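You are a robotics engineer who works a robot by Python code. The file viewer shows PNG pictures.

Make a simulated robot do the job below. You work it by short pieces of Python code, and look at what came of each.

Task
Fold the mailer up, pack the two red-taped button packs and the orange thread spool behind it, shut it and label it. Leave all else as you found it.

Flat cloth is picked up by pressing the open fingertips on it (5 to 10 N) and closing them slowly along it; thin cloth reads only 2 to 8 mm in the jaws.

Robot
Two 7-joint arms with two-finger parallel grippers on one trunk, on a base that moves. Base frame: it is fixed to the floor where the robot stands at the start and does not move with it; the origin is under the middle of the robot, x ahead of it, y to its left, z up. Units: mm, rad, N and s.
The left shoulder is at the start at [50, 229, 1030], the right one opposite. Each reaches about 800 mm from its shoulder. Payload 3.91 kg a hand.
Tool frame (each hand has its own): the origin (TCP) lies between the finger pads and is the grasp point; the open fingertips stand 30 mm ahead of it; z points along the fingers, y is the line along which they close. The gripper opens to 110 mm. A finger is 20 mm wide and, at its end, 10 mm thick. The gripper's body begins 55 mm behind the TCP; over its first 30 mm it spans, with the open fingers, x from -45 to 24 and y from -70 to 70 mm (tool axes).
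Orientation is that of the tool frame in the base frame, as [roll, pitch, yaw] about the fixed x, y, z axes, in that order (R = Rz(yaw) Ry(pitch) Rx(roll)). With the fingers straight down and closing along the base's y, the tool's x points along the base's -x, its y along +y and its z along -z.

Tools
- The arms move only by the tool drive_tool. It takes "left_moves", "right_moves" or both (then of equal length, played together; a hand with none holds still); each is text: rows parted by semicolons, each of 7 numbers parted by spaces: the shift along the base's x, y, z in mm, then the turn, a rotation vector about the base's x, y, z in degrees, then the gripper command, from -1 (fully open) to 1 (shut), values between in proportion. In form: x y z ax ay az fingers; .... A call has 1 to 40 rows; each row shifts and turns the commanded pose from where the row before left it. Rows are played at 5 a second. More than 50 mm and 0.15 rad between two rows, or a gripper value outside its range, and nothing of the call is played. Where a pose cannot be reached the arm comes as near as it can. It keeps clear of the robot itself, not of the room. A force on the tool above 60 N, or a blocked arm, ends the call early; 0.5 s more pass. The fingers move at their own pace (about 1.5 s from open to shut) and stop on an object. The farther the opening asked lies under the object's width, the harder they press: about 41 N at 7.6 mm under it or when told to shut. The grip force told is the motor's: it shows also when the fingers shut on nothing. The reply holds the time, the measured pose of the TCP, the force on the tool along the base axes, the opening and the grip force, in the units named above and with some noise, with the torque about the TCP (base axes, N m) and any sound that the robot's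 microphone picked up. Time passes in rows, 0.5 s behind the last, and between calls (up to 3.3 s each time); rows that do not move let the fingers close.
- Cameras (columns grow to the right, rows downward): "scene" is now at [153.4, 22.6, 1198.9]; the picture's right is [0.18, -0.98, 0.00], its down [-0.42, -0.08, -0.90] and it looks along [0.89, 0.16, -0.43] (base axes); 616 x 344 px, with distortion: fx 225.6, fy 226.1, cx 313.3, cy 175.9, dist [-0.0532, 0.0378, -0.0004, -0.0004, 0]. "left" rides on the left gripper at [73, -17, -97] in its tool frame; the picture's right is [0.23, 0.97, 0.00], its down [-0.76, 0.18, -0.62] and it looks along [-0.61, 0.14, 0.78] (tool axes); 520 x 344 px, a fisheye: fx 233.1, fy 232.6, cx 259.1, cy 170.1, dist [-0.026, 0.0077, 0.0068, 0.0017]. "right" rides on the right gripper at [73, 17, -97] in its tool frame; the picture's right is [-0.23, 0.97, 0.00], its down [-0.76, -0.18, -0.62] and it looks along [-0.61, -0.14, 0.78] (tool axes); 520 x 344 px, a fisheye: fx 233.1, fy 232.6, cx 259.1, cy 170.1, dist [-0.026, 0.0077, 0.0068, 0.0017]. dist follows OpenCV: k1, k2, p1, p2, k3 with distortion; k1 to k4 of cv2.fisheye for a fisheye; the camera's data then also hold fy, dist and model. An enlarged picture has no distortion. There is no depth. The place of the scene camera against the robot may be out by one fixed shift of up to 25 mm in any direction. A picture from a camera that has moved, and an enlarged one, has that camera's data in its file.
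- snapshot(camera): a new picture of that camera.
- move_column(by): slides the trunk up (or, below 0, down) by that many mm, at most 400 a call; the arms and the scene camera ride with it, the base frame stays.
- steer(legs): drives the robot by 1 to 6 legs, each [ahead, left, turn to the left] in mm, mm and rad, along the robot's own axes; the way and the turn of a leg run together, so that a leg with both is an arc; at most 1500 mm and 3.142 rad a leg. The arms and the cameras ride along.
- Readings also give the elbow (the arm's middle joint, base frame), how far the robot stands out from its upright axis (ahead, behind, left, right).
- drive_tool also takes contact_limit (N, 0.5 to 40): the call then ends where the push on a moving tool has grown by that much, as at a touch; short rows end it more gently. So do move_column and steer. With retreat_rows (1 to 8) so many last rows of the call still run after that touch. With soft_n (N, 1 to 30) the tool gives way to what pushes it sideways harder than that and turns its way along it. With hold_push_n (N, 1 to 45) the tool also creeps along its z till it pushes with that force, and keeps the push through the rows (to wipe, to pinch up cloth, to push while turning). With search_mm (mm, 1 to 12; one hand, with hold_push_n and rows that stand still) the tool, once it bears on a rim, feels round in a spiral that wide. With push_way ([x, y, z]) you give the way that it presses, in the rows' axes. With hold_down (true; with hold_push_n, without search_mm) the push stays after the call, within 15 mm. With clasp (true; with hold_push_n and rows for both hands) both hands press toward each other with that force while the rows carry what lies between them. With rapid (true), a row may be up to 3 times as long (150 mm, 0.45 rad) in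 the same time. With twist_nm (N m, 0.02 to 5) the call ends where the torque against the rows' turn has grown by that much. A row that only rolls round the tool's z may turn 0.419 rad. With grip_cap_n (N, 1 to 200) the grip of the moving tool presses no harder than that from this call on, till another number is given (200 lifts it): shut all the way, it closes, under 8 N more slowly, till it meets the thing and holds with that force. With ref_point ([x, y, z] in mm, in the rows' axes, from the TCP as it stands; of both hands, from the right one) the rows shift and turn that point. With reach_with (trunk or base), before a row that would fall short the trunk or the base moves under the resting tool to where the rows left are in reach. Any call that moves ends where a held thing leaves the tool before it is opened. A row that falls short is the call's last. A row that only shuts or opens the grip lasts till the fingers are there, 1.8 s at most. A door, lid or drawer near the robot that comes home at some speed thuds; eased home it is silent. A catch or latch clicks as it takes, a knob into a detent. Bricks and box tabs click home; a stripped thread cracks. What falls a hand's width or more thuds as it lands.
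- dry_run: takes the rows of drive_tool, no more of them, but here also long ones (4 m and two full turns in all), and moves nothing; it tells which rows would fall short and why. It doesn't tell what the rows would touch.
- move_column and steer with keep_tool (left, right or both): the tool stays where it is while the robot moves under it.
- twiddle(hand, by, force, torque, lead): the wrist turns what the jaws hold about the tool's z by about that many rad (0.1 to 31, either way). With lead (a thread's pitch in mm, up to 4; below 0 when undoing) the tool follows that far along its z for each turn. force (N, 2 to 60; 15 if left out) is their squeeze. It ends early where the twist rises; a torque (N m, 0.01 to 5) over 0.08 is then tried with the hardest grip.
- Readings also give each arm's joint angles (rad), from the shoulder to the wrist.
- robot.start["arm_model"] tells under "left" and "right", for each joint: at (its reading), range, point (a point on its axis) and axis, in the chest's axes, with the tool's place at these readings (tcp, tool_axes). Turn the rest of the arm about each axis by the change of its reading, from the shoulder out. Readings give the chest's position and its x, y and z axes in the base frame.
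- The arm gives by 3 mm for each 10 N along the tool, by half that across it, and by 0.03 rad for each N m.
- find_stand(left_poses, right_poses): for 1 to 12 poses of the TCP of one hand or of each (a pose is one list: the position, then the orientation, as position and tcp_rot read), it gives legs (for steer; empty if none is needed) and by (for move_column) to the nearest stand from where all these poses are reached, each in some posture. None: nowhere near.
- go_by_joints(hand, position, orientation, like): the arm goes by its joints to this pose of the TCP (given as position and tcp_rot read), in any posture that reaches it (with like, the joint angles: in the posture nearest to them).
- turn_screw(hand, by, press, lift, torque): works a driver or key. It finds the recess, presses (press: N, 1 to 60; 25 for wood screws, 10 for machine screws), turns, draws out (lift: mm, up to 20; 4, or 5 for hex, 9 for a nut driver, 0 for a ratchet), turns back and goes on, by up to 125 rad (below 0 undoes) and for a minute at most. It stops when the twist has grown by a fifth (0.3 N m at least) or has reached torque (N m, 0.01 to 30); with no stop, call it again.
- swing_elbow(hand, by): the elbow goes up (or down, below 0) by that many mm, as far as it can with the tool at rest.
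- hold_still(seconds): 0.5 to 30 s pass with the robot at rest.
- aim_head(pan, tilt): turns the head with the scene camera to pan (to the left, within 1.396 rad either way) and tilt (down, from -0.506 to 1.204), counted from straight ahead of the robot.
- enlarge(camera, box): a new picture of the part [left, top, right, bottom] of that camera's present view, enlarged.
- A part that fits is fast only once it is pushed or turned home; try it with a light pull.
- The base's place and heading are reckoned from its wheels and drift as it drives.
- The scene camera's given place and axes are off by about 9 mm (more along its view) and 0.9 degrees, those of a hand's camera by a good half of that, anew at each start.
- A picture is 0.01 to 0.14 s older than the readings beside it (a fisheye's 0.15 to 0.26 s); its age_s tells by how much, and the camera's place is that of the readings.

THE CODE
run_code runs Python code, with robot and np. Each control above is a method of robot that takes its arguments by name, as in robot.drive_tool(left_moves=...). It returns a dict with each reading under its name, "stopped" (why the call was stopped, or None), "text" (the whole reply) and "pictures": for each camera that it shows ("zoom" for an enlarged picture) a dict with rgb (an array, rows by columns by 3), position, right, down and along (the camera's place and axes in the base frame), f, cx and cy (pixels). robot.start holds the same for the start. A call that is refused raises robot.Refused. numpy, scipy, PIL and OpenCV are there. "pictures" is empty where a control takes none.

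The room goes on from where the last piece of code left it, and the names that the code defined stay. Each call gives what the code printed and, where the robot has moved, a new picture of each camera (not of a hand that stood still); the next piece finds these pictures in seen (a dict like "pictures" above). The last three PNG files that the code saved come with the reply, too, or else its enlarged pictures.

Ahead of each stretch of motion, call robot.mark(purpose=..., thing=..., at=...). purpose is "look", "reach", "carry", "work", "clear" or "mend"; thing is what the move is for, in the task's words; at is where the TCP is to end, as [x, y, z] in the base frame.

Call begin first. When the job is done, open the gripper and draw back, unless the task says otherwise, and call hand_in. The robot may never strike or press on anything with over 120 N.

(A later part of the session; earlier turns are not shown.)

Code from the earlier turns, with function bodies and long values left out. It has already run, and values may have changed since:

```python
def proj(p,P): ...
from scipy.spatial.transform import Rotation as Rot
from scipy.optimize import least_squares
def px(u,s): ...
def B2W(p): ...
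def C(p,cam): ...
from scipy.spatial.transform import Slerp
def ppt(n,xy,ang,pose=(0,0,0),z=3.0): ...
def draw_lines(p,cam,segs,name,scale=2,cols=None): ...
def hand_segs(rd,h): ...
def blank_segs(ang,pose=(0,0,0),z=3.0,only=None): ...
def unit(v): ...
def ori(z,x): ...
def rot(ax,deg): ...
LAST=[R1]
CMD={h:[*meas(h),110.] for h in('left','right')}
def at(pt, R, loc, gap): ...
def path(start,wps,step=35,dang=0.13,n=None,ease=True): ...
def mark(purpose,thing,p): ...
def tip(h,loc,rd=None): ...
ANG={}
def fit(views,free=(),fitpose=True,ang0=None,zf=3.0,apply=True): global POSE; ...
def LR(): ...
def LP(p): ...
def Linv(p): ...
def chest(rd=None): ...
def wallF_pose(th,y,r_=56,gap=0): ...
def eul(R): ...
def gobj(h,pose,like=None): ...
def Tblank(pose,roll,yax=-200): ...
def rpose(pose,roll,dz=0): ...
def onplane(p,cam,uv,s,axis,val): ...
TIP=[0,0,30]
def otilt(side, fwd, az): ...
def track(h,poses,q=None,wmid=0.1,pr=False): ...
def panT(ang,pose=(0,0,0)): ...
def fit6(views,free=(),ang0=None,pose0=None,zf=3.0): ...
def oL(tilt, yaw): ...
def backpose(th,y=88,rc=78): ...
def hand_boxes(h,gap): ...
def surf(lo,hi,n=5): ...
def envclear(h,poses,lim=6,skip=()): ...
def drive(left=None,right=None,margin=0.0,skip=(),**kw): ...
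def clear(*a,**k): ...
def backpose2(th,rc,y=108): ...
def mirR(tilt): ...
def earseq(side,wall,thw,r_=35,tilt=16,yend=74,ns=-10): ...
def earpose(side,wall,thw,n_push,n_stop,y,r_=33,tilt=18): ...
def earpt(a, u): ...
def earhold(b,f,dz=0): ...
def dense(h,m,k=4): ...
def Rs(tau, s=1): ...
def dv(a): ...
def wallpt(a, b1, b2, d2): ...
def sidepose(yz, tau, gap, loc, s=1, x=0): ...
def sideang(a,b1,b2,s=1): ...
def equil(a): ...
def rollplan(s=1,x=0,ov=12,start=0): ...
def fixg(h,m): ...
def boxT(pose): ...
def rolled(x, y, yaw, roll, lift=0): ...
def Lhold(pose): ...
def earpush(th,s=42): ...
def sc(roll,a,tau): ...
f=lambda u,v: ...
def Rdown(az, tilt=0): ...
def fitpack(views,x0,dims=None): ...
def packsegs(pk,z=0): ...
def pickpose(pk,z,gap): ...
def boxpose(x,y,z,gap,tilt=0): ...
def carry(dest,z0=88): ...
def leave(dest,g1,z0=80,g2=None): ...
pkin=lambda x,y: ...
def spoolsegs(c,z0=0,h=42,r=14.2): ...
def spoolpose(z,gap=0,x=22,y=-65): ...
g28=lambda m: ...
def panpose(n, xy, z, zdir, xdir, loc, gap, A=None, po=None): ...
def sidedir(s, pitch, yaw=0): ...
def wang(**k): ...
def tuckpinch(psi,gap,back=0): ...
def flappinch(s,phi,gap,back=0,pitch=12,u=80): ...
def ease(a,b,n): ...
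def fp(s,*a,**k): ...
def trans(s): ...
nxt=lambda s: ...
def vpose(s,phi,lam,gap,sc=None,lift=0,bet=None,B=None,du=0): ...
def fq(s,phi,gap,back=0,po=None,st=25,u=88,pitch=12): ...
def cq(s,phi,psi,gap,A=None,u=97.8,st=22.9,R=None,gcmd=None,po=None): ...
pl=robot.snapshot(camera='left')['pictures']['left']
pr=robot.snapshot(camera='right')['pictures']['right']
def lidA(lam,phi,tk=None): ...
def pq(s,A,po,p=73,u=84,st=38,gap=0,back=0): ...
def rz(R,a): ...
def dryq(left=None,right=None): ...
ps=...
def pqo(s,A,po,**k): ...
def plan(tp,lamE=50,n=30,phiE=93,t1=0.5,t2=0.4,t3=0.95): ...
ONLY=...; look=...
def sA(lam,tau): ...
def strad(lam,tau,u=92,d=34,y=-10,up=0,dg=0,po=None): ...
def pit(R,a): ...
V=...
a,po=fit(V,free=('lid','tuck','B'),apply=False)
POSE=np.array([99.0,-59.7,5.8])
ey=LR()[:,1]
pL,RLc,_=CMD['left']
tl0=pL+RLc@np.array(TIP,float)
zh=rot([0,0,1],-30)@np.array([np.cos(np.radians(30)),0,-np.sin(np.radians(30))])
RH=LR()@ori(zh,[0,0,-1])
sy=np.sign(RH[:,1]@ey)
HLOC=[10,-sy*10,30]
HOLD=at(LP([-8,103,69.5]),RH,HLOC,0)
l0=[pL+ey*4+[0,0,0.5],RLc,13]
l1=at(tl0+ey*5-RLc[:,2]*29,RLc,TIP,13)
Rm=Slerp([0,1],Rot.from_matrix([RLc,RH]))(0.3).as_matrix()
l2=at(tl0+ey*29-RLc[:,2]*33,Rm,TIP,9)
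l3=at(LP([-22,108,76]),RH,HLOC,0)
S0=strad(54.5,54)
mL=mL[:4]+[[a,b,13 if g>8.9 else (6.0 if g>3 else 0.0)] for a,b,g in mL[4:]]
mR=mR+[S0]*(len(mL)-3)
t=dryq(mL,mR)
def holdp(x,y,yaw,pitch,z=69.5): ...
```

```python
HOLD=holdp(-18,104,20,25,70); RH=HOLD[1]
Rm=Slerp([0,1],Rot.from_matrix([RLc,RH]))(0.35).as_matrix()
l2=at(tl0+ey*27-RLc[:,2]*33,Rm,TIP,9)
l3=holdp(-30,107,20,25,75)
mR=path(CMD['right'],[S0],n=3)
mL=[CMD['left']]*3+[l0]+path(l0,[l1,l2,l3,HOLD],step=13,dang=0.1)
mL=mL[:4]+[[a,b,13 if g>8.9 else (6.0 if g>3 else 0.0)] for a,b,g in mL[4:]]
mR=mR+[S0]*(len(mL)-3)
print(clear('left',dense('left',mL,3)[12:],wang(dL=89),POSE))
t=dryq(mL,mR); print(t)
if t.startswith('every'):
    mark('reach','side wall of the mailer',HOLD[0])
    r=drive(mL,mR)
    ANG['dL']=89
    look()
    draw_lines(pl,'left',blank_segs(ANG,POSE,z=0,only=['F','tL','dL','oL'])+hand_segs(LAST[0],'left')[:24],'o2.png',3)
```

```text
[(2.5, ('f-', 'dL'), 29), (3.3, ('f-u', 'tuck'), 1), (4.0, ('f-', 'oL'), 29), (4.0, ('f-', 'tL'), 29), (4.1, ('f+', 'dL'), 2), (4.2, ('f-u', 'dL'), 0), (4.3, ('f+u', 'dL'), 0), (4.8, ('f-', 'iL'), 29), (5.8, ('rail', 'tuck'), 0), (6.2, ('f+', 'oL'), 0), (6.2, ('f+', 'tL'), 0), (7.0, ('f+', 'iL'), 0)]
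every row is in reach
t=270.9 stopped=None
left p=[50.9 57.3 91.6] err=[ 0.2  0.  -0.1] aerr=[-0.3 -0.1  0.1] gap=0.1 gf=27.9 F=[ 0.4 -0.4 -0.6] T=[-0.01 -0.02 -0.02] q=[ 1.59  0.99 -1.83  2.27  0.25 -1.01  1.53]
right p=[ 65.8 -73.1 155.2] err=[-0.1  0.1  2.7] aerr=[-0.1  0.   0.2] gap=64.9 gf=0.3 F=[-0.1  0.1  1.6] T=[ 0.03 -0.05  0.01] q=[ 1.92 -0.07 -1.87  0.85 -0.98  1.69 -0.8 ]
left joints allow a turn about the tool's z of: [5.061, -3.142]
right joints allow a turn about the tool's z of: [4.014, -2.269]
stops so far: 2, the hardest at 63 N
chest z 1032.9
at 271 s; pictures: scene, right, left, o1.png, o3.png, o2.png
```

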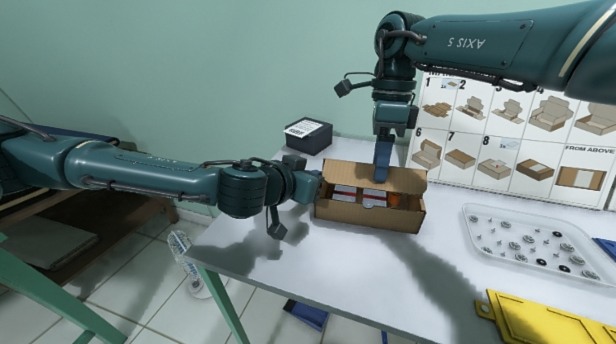

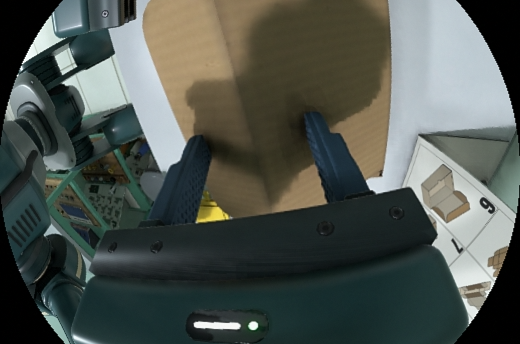

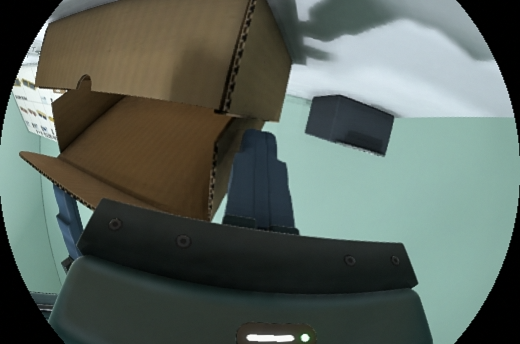

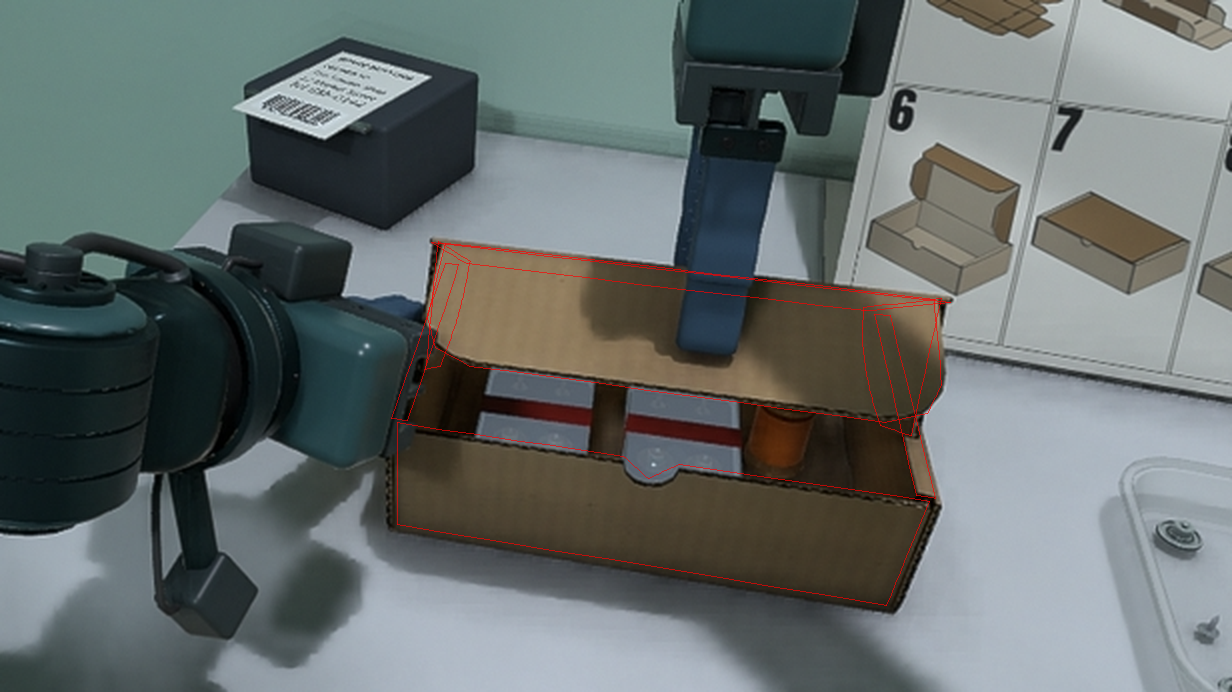

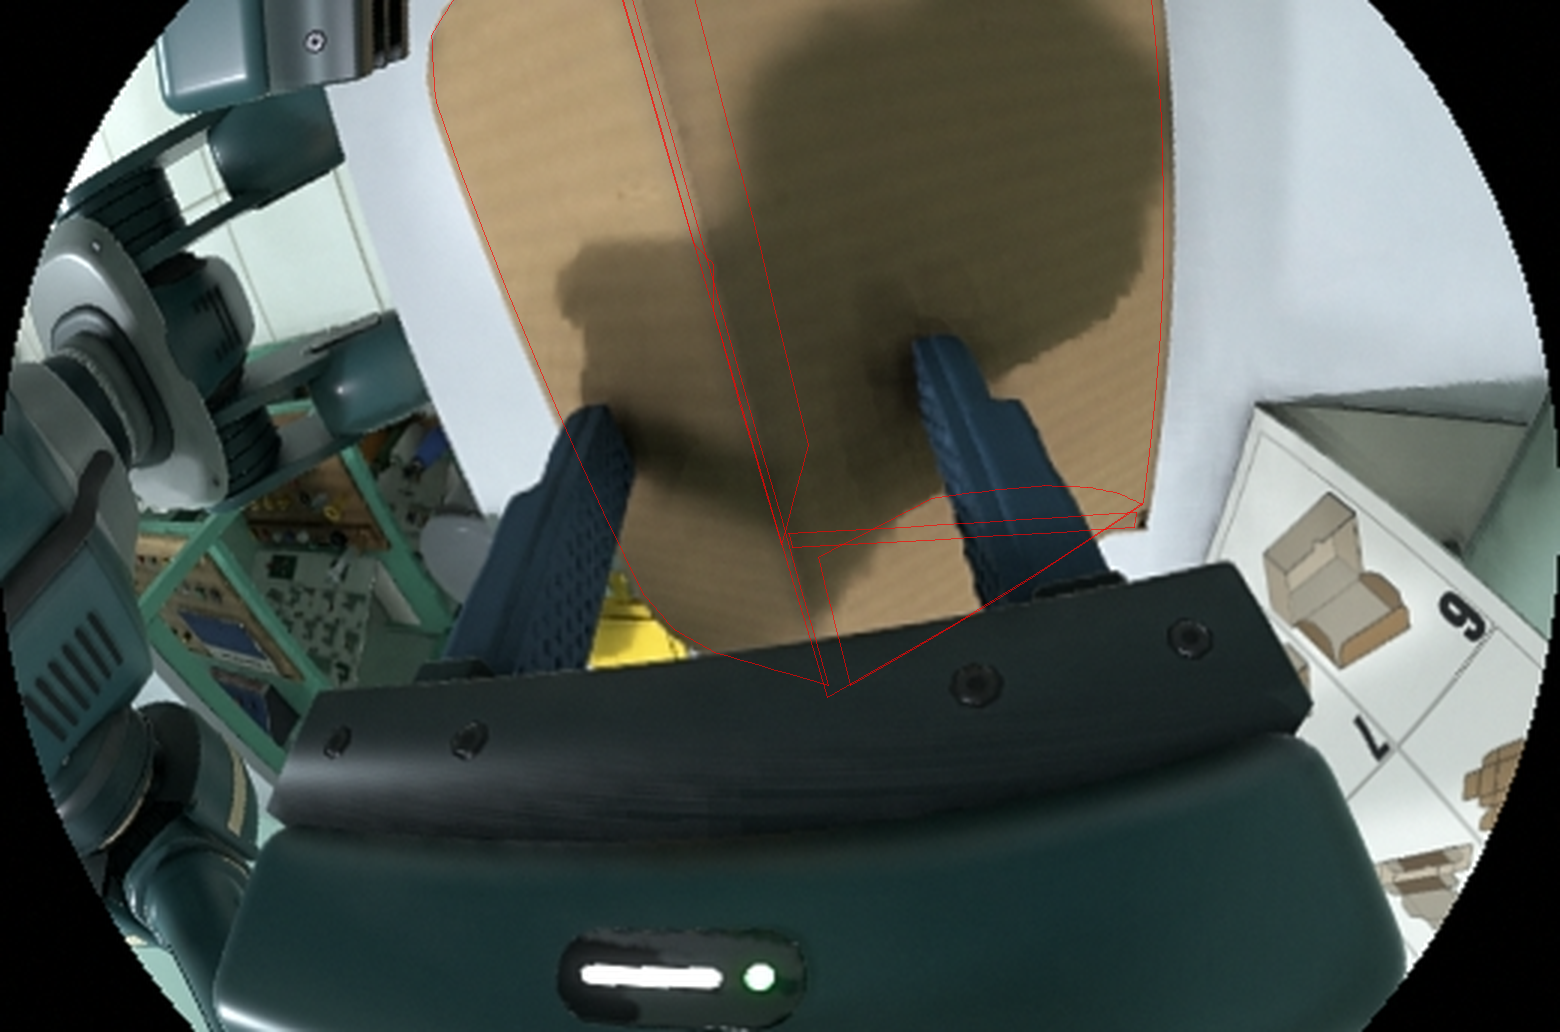

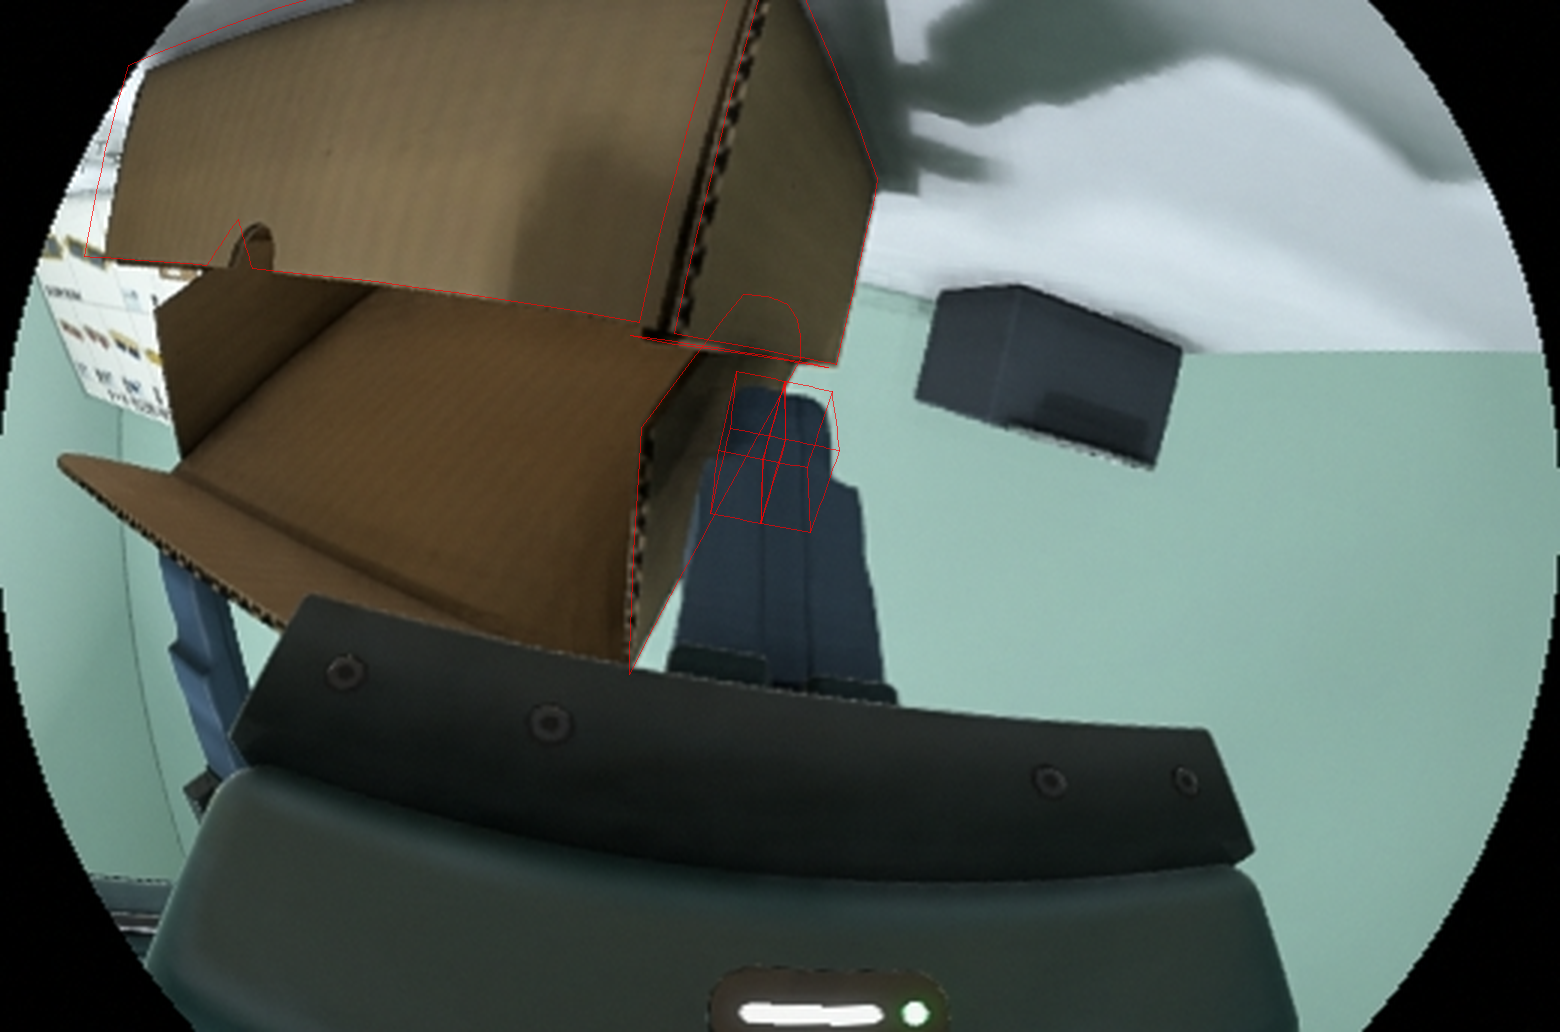

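```python
g=holdp(-18,102,20,25,67)
mark('work','side wall of the mailer',g[0])
r=drive(left=[g,g,g,g],hold_push_n=12,push_way=[0,0,-1],hold_down=True)
print(Linv(tip('left',[10,-np.sign(RH[:,1]@ey)*10,30])).round(1))
OR=np.array([0.3,0,-2.0])
def st2(lam,tau,**k):
    P=strad(lam,tau,**k); P[0]=P[0]+OR; return P
TAU=ease(54,109,10); LAMs=np.interp(TAU,[54,80,109],[54.5,55,59])
mR=fixg('right',[st2(l,t) for l,t in zip(LAMs,TAU)])
print([round(w[2],1) for w in mR],[round(st2(l,t)[2],1) for l,t in zip(LAMs,TAU)])
print(dryq(right=mR))
```

```text
t=271.9 stopped=None
left p=[51.8 55.1 84.4] err=[ 0.9 -0.2 -4.3] aerr=[-0.4 -0.9  0. ] gap=0.1 gf=27.8 F=[-1.2  1.4 11.4] T=[-0.12 -0.22  0.  ] q=[ 1.56  0.98 -1.83  2.26  0.2  -1.02  1.55]
right p=[ 65.5 -73.1 155.3] err=[-0.5  0.1  2.8] aerr=[-0.1 -0.1  0.2] gap=64.7 gf=0.8 F=[ 1.3 -0.1  1.3] T=[-0.03 -0.09 -0.01] q=[ 1.92 -0.07 -1.87  0.85 -0.98  1.69 -0.8 ]
left_mean force: [-1.71, -0.39, 9.83]
right_mean force: [0.68, 0.98, 1.12]
left joints allow a turn about the tool's z of: [5.061, -3.142]
stops so far: 2, the hardest at 63 N
chest z 1032.2
[-16.8 101.6  63.1]
[64.2, 64.2, 59.8, 59.8, 55.4, 55.4, 50.3, 50.3, 43.4, 43.4] [63.5, 61.8, 59.8, 57.7, 55.4, 52.9, 50.3, 47.5, 44.7, 43.4]
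every row is in reach
at 272 s; pictures: scene, left
```

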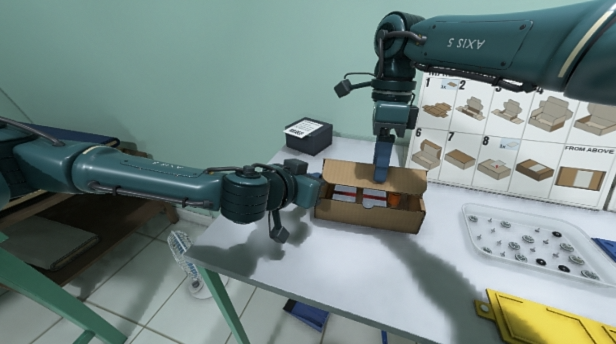

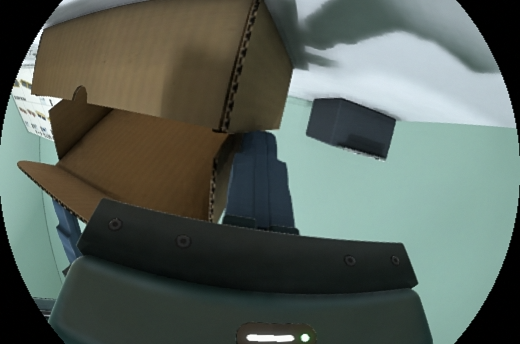

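```python
mark('work','tuck of the mailer',mR[-1][0])
r=drive(right=mR)
ANG.update(lid=59,tuck=109)
look(box=[300,130,450,250])
```

```text
t=274.2 stopped=None
left p=[52.  55.  84.3] err=[ 0.1 -0.2 -0.1] aerr=[-0.  -0.2  0.3] gap=0.1 gf=28.1 F=[ 0.6  1.  13. ] T=[-0.16 -0.28  0.06] q=[ 1.56  0.98 -1.82  2.26  0.2  -1.02  1.55]
right p=[ 55.8 -74.6 134.9] err=[-1.6 -0.7  3.9] aerr=[-0.   0.3  0.3] gap=43.4 gf=0.8 F=[-4.2  0.   3.2] T=[ 0.02  0.18 -0.01] q=[ 2.11  0.12 -2.    1.51 -1.34  1.15 -0.36]
right joints allow a turn about the tool's z of: [3.665, -2.618]
stops so far: 2, the hardest at 63 N
chest z 1030.2
at 274 s; pictures: scene, right, o1.png, o2.png, o3.png
```

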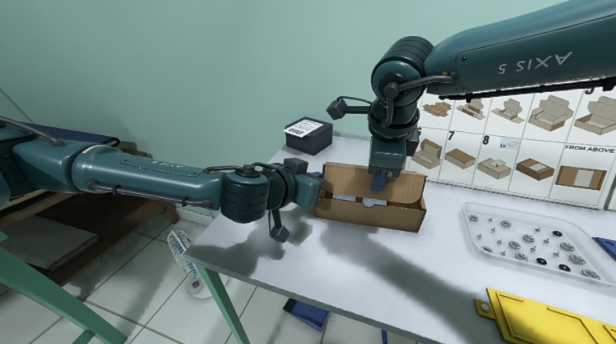

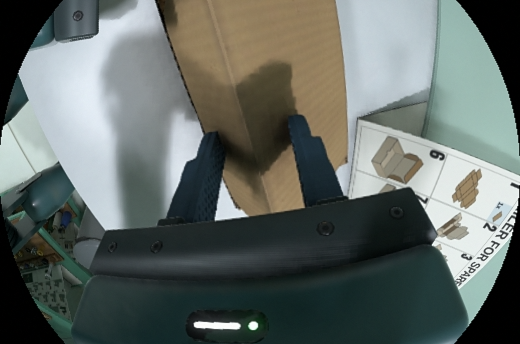

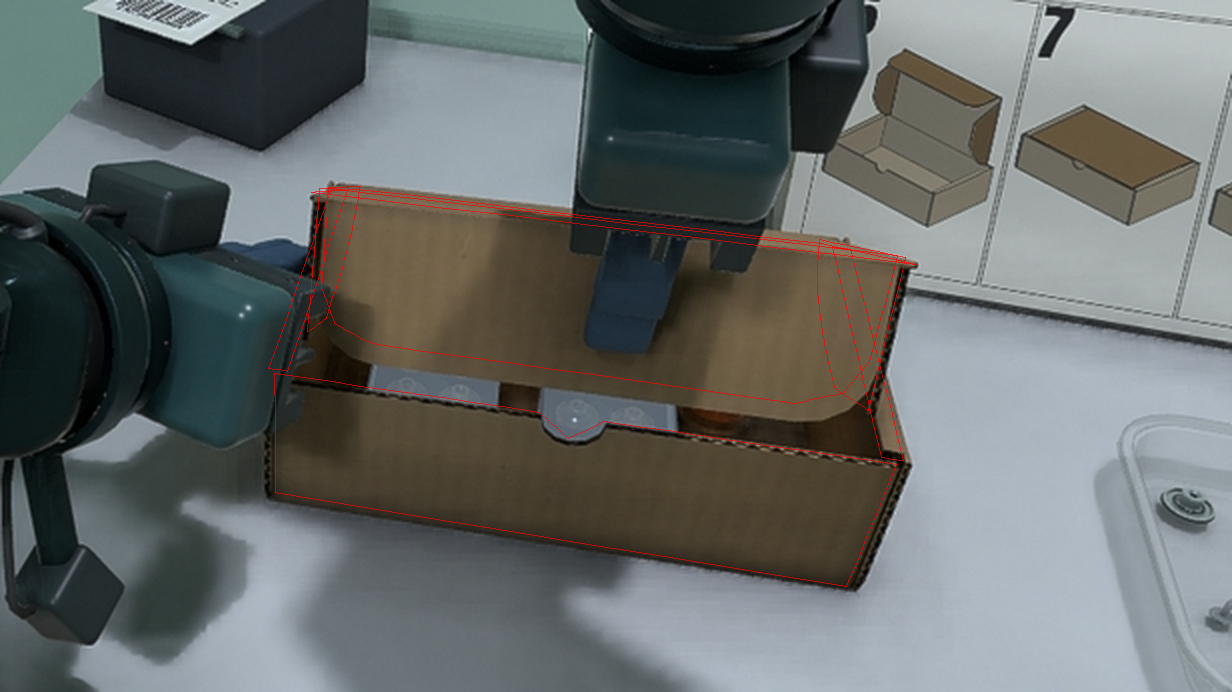

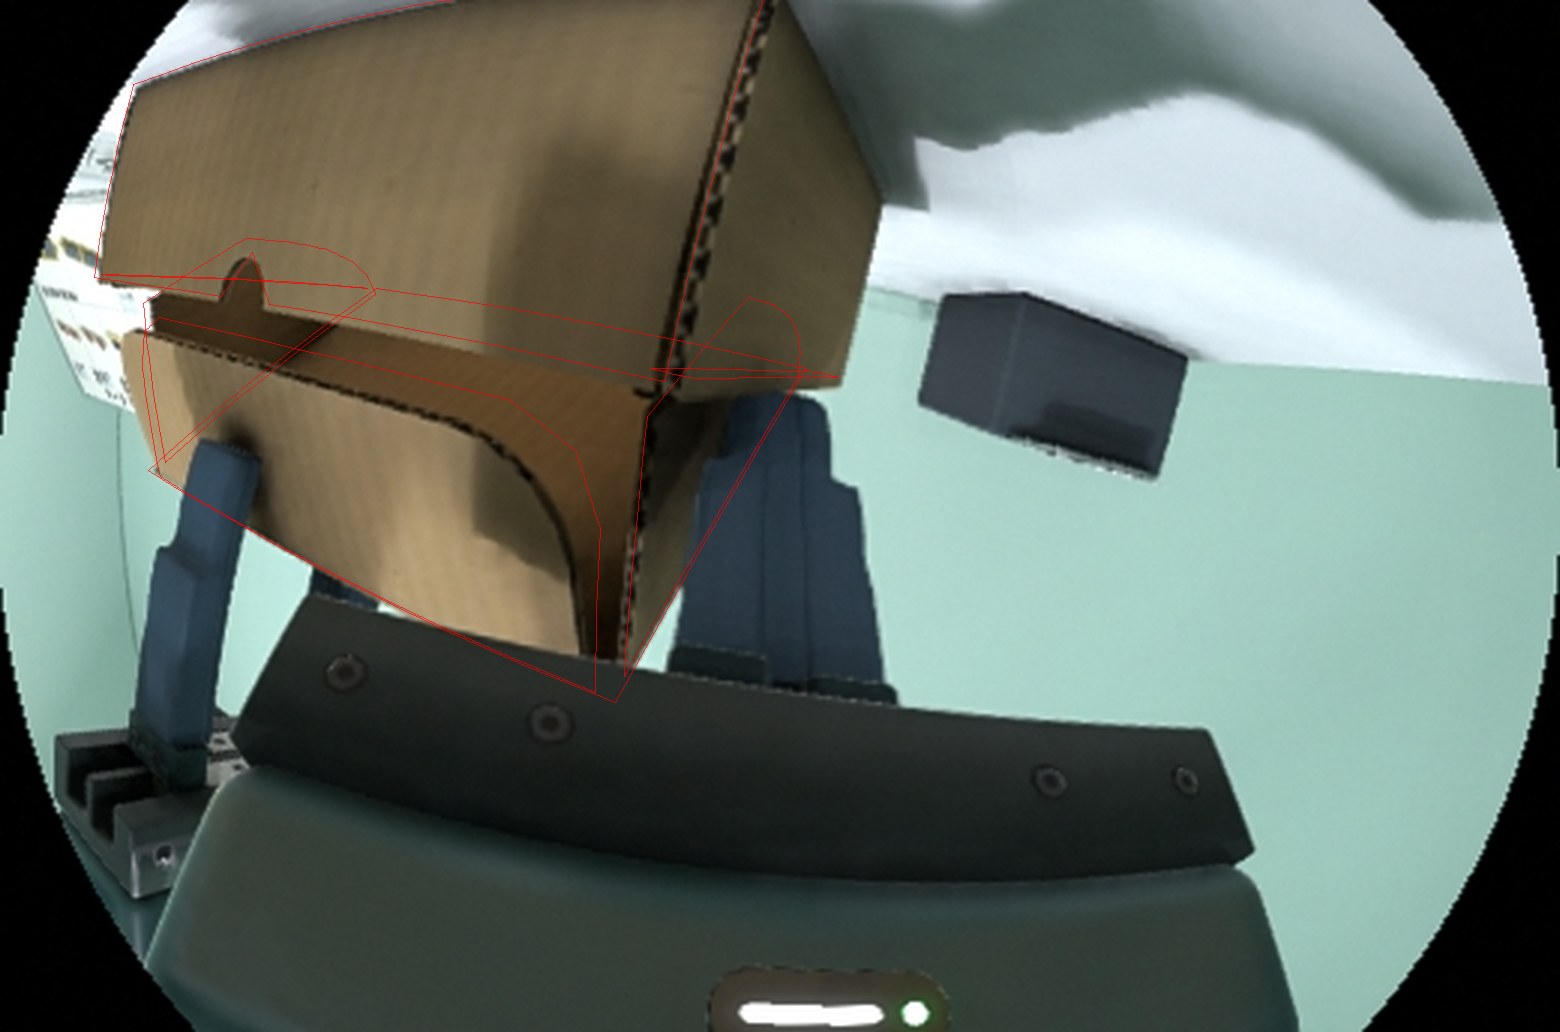

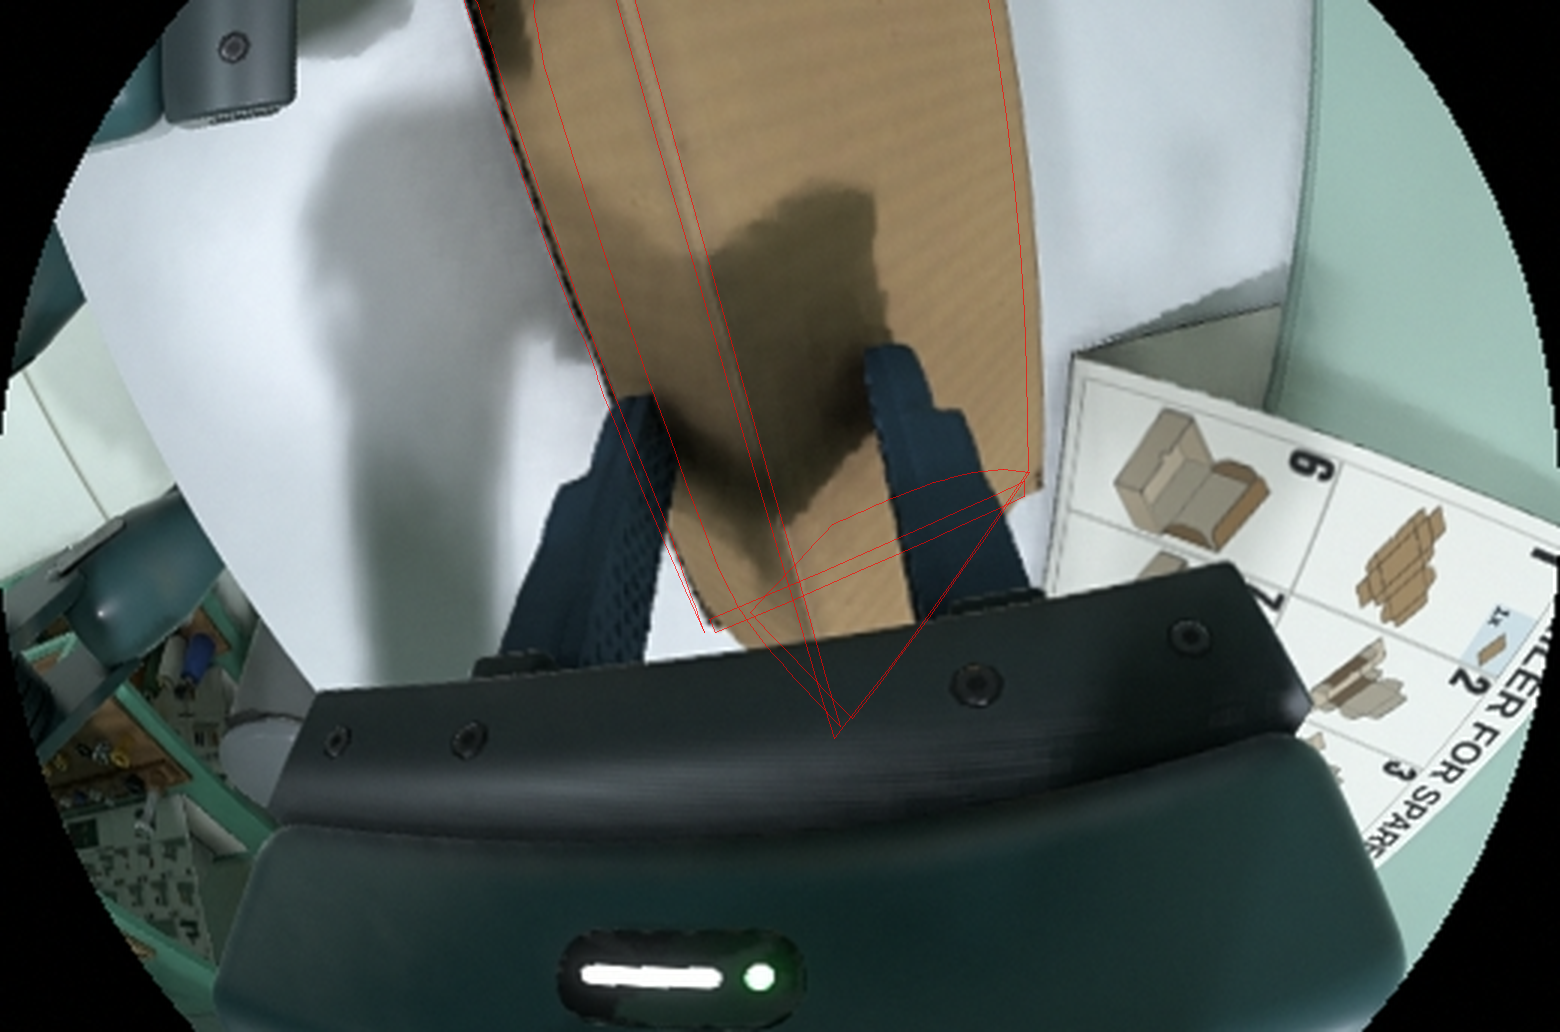

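```python
def edgefit(items,free,x0=None):
    # items: (pic,cam,scale,panel,(x1,y1),(x2,y2),z,[uv...])
    def un(x):
        a=dict(ANG); a.update(dict(zip(free,x[3:]))); return a,x[:3]
    def res(x):
        a,po=un(x);T=panT(a,po);o=[]
        for p,cam,s,n,e1,e2,z,uvs in items:
            q=C(p,cam); X=B2W(np.linspace([*e1,z],[*e2,z],120)@T[n][0].T+T[n][1]); U=proj(q,X)
            for uv in uvs:
                u=px(uv,s); i=int(np.clip(np.argmin(np.linalg.norm(U-u,axis=1)),0,118)); d=unit(U[i+1]-U[i])
                o.append(((u-U[i])[0]*d[1]-(u-U[i])[1]*d[0])*np.linalg.norm(X[i]-q['position'])/q['f'])
        return np.r_[o,(x[:3]-POSE)*[0.1,0.5,0.3],(x[3:]-[ANG[k] for k in free])*[0.3 if k in('B','F') else 0.005 for k in free]]
    so=least_squares(res,np.r_[POSE,[ANG[k] for k in free]]); a,po=un(so.x)
    print(po.round(1),{k:round(float(a[k]),1) for k in free},so.fun[:-3-len(free)].round(1)); return a,po
items=[(ps,'scene',2,'tuck',(314,-72),(314,72),0,[(430,371),(700,408),(780,419)]),
 (pl,'left',3,'tuck',(314,-72),(314,72),1.5,[(200,346),(300,373),(400,403)]),
 (ps,'scene',2,'F',(-128.5,-105),(-128.5,105),1.5,[(350,390),(500,409),(700,436),(850,457)]),
 (pl,'left',3,'F',(-128.5,-105),(-128.5,105),0,[(130,286),(400,338),(600,381)]),
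 (ps,'scene',2,'F',(-66,-105),(-66,105),0,[(300,502),(560,544),(830,587)]),
 (ps,'scene',2,'lid',(257,-97),(257,97),0,[(318,194),(912,263)]),
 (pl,'left',3,'tuck',(257,-91),(257,91),0,[(180,490),(300,560),(400,610)]),
 (pr,'right',3,'lid',(128.5,-97),(128.5,97),0,[(1010,50),(1030,200),(1043,400)]),
 (pr,'right',3,'F',(-128.5,-105),(-128.5,105),0,[(485,50),(540,210),(595,370)])]
a,po=edgefit(items,('lid','tuck','B','F'))
for nm,xy,z in(('tuck',(314,0),0),('F',(-128.5,50),3),('lid',(128.5,0),1.5),('lid',(257,0),1.5)):
    print(nm,(rot([0,0,1],-po[2])@(ppt(nm,xy,a,po,z)-[po[0],po[1],0])).round(1))
g=LAST[0]['right_finger_gap']/2
for nm,loc in(('lid',[0,g,30]),('tuck',[0,-g,30])):
    R,t=panT(a,po)[nm]; print(nm,(R.T@(tip('right',loc)-t)).round(1))
```

```text
[100.  -59.5   6. ] {'lid': 60.7, 'tuck': 95.7, 'B': 89.4, 'F': 89.7} [-0.4 -0.8 -0.9 -0.2 -0.1 -0.5  2.5  1.6  1.   0.8 -1.  -1.9 -1.9  0.2
  0.1 -0.2  1.6  1.6 -0.2 -0.6 -0.2  0.2 -0.4 -1.3 -1.9 -1.9 -0.6]
tuck [-69.5   0.   76.7]
F [-64.8  50.   64. ]
lid [66.6  0.  64. ]
lid [-44.8   0.  128.1]
lid [224.1 -10.4  -1.7]
tuck [287.6 -10.5   3.7]
at 274 s; pictures: none, as the robot has not moved
```

```python
POSE=np.array([99.6,-59.6,5.9])
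mR=[st2(59.3,113),st2(60,118),st2(61,121.5)]
mR[0][2]=mR[1][2]=mR[2][2]=round(mR[2][2],1); mR[0][2]=CMD['right'][2]
print([w[2] for w in mR],dryq(right=mR))
mark('work','tuck of the mailer',mR[-1][0])
r=drive(right=mR)
ANG.update(lid=61.5,tuck=107,B=89.5,F=89.5)
look(box=[300,130,450,250])
```

```text
[43.429622103716845, 37.1, 37.1] every row is in reach
t=275.8 stopped=None
left p=[52.3 55.  84.3] err=[ 0.5 -0.2 -0.1] aerr=[-0.  -0.2  0.3] gap=0.1 gf=28.1 F=[ 0.9  0.8 11.4] T=[-0.13 -0.26  0.06] q=[ 1.56  0.98 -1.82  2.26  0.2  -1.02  1.55]
right p=[ 55.8 -74.2 128.9] err=[-1.1 -0.1  3.4] aerr=[ 0.  -0.   0.2] gap=36.9 gf=4.3 F=[-2.3 -2.   3.1] T=[-0.07 -0.01  0.08] q=[ 2.15  0.12 -2.05  1.64 -1.5   1.06 -0.19]
right joints allow a turn about the tool's z of: [3.491, -2.793]
stops so far: 2, the hardest at 63 N
chest z 1030.2
at 276 s; pictures: scene, right, o1.png, o2.png, o3.png
```

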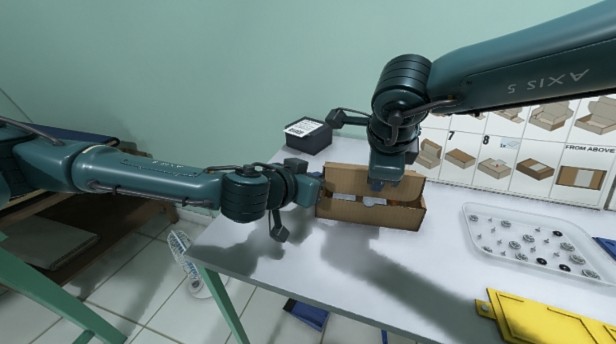

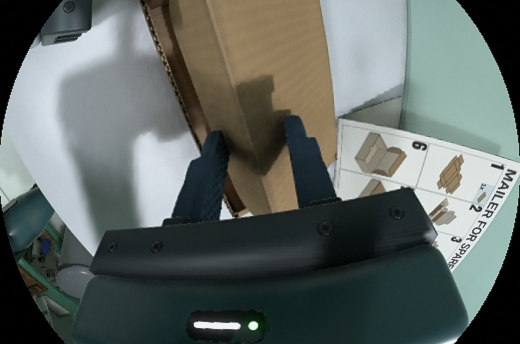

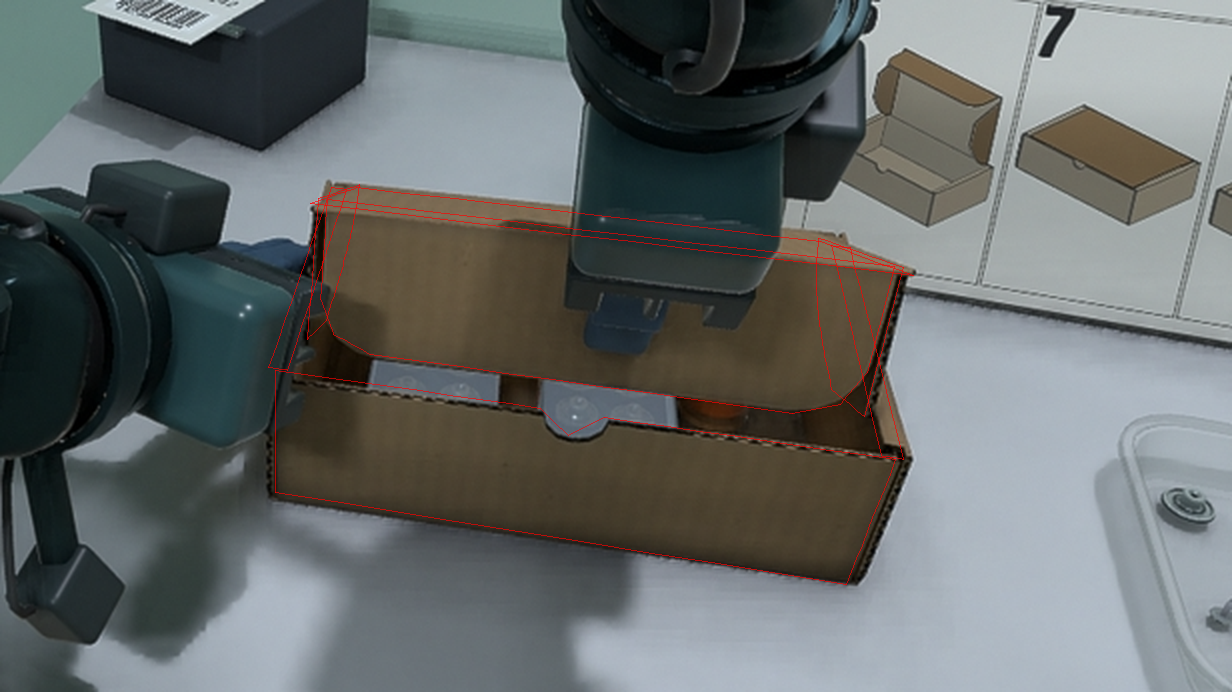

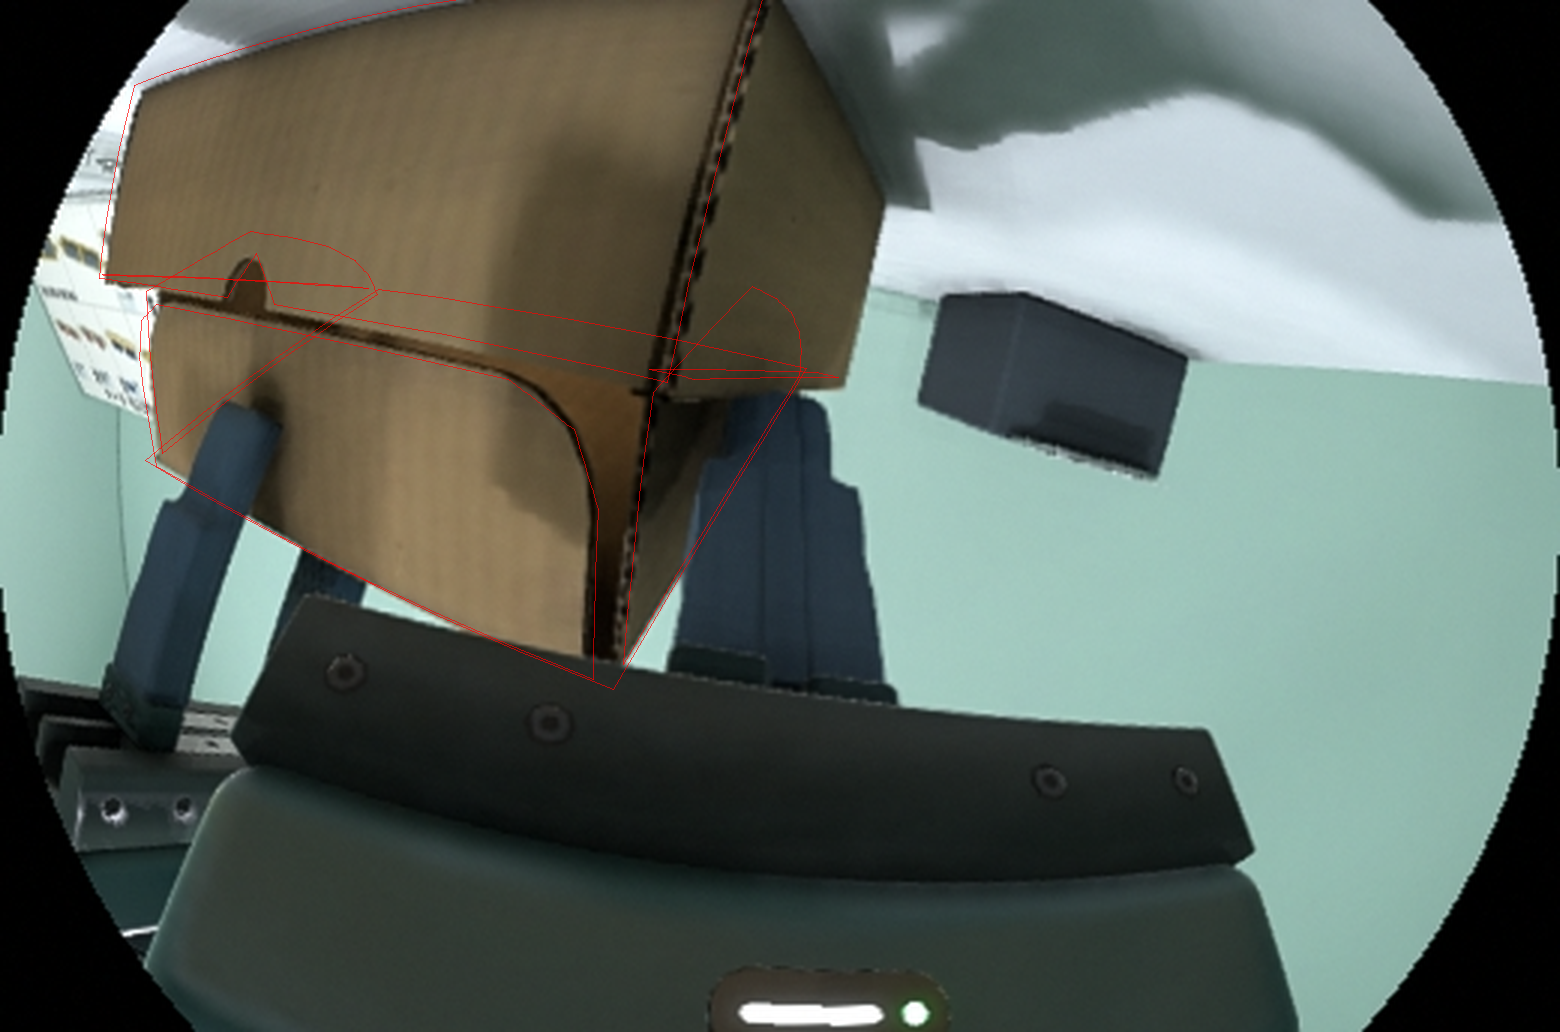

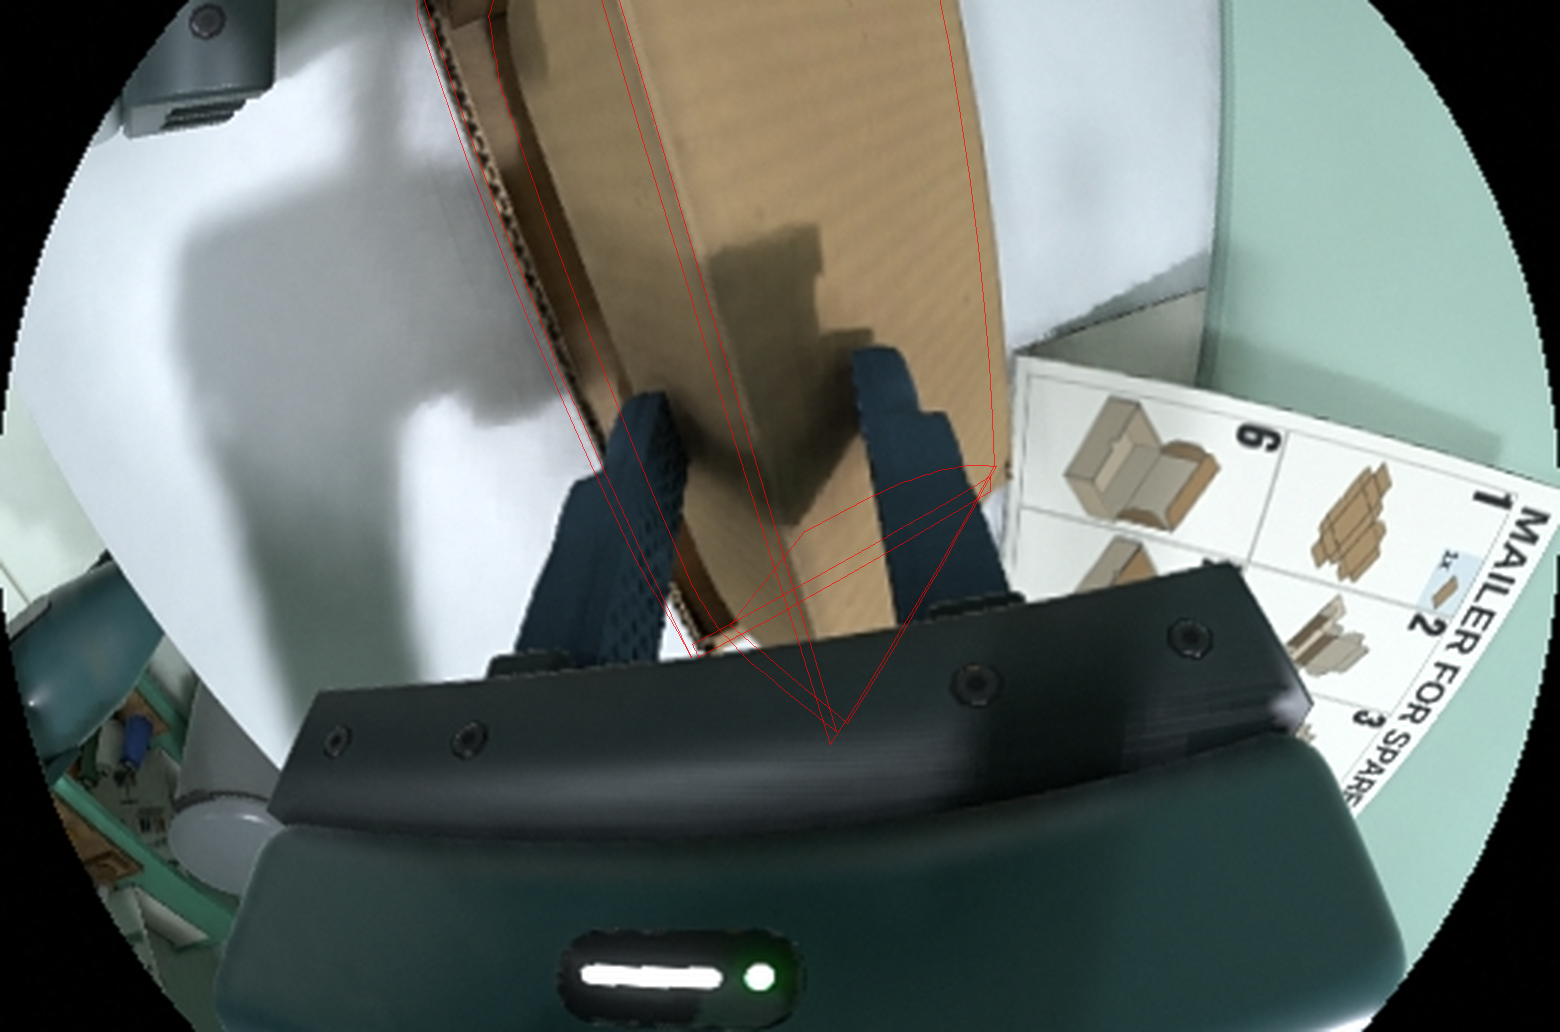

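```python
POSE=np.array([100.6,-59.4,6.3]); ANG.update(B=90)
gq=CMD['right'][2]
mR=[st2(l,121.5) for l in ease(61,71.5,5)]
for w in mR: w[2]=gq
print(clear('right',mR[-1:],sA(71.5,108),POSE,skip=('lid','tuck')),dryq(right=mR))
mark('work','lid and tuck of the mailer',mR[-1][0])
r=drive(right=mR,contact_limit=8)
ANG.update(lid=71.5,tuck=108)
look(box=[300,130,450,250])
```

```text
[(5.2, ('f-', 'F'), 0)] every row is in reach
t=277.2 stopped=None
left p=[52.4 55.  84.2] err=[ 0.6 -0.1 -0.2] aerr=[-0.  -0.2  0.3] gap=0.1 gf=28.0 F=[ 1.6  1.1 11.4] T=[-0.14 -0.24  0.02] q=[ 1.57  0.98 -1.82  2.26  0.21 -1.02  1.55]
right p=[ 46.4 -76.2 108.4] err=[-1.8 -0.9  4.1] aerr=[ 0.2 -0.1  0.2] gap=37.3 gf=2.6 F=[-2.4 -0.6  2.6] T=[-0.03  0.08  0.02] q=[ 2.2   0.09 -2.15  1.81 -1.79  0.95  0.14]
right joints allow a turn about the tool's z of: [3.665, -3.142]
stops so far: 2, the hardest at 63 N
chest z 1028.7
at 277 s; pictures: scene, right, o1.png, o2.png, o3.png
```

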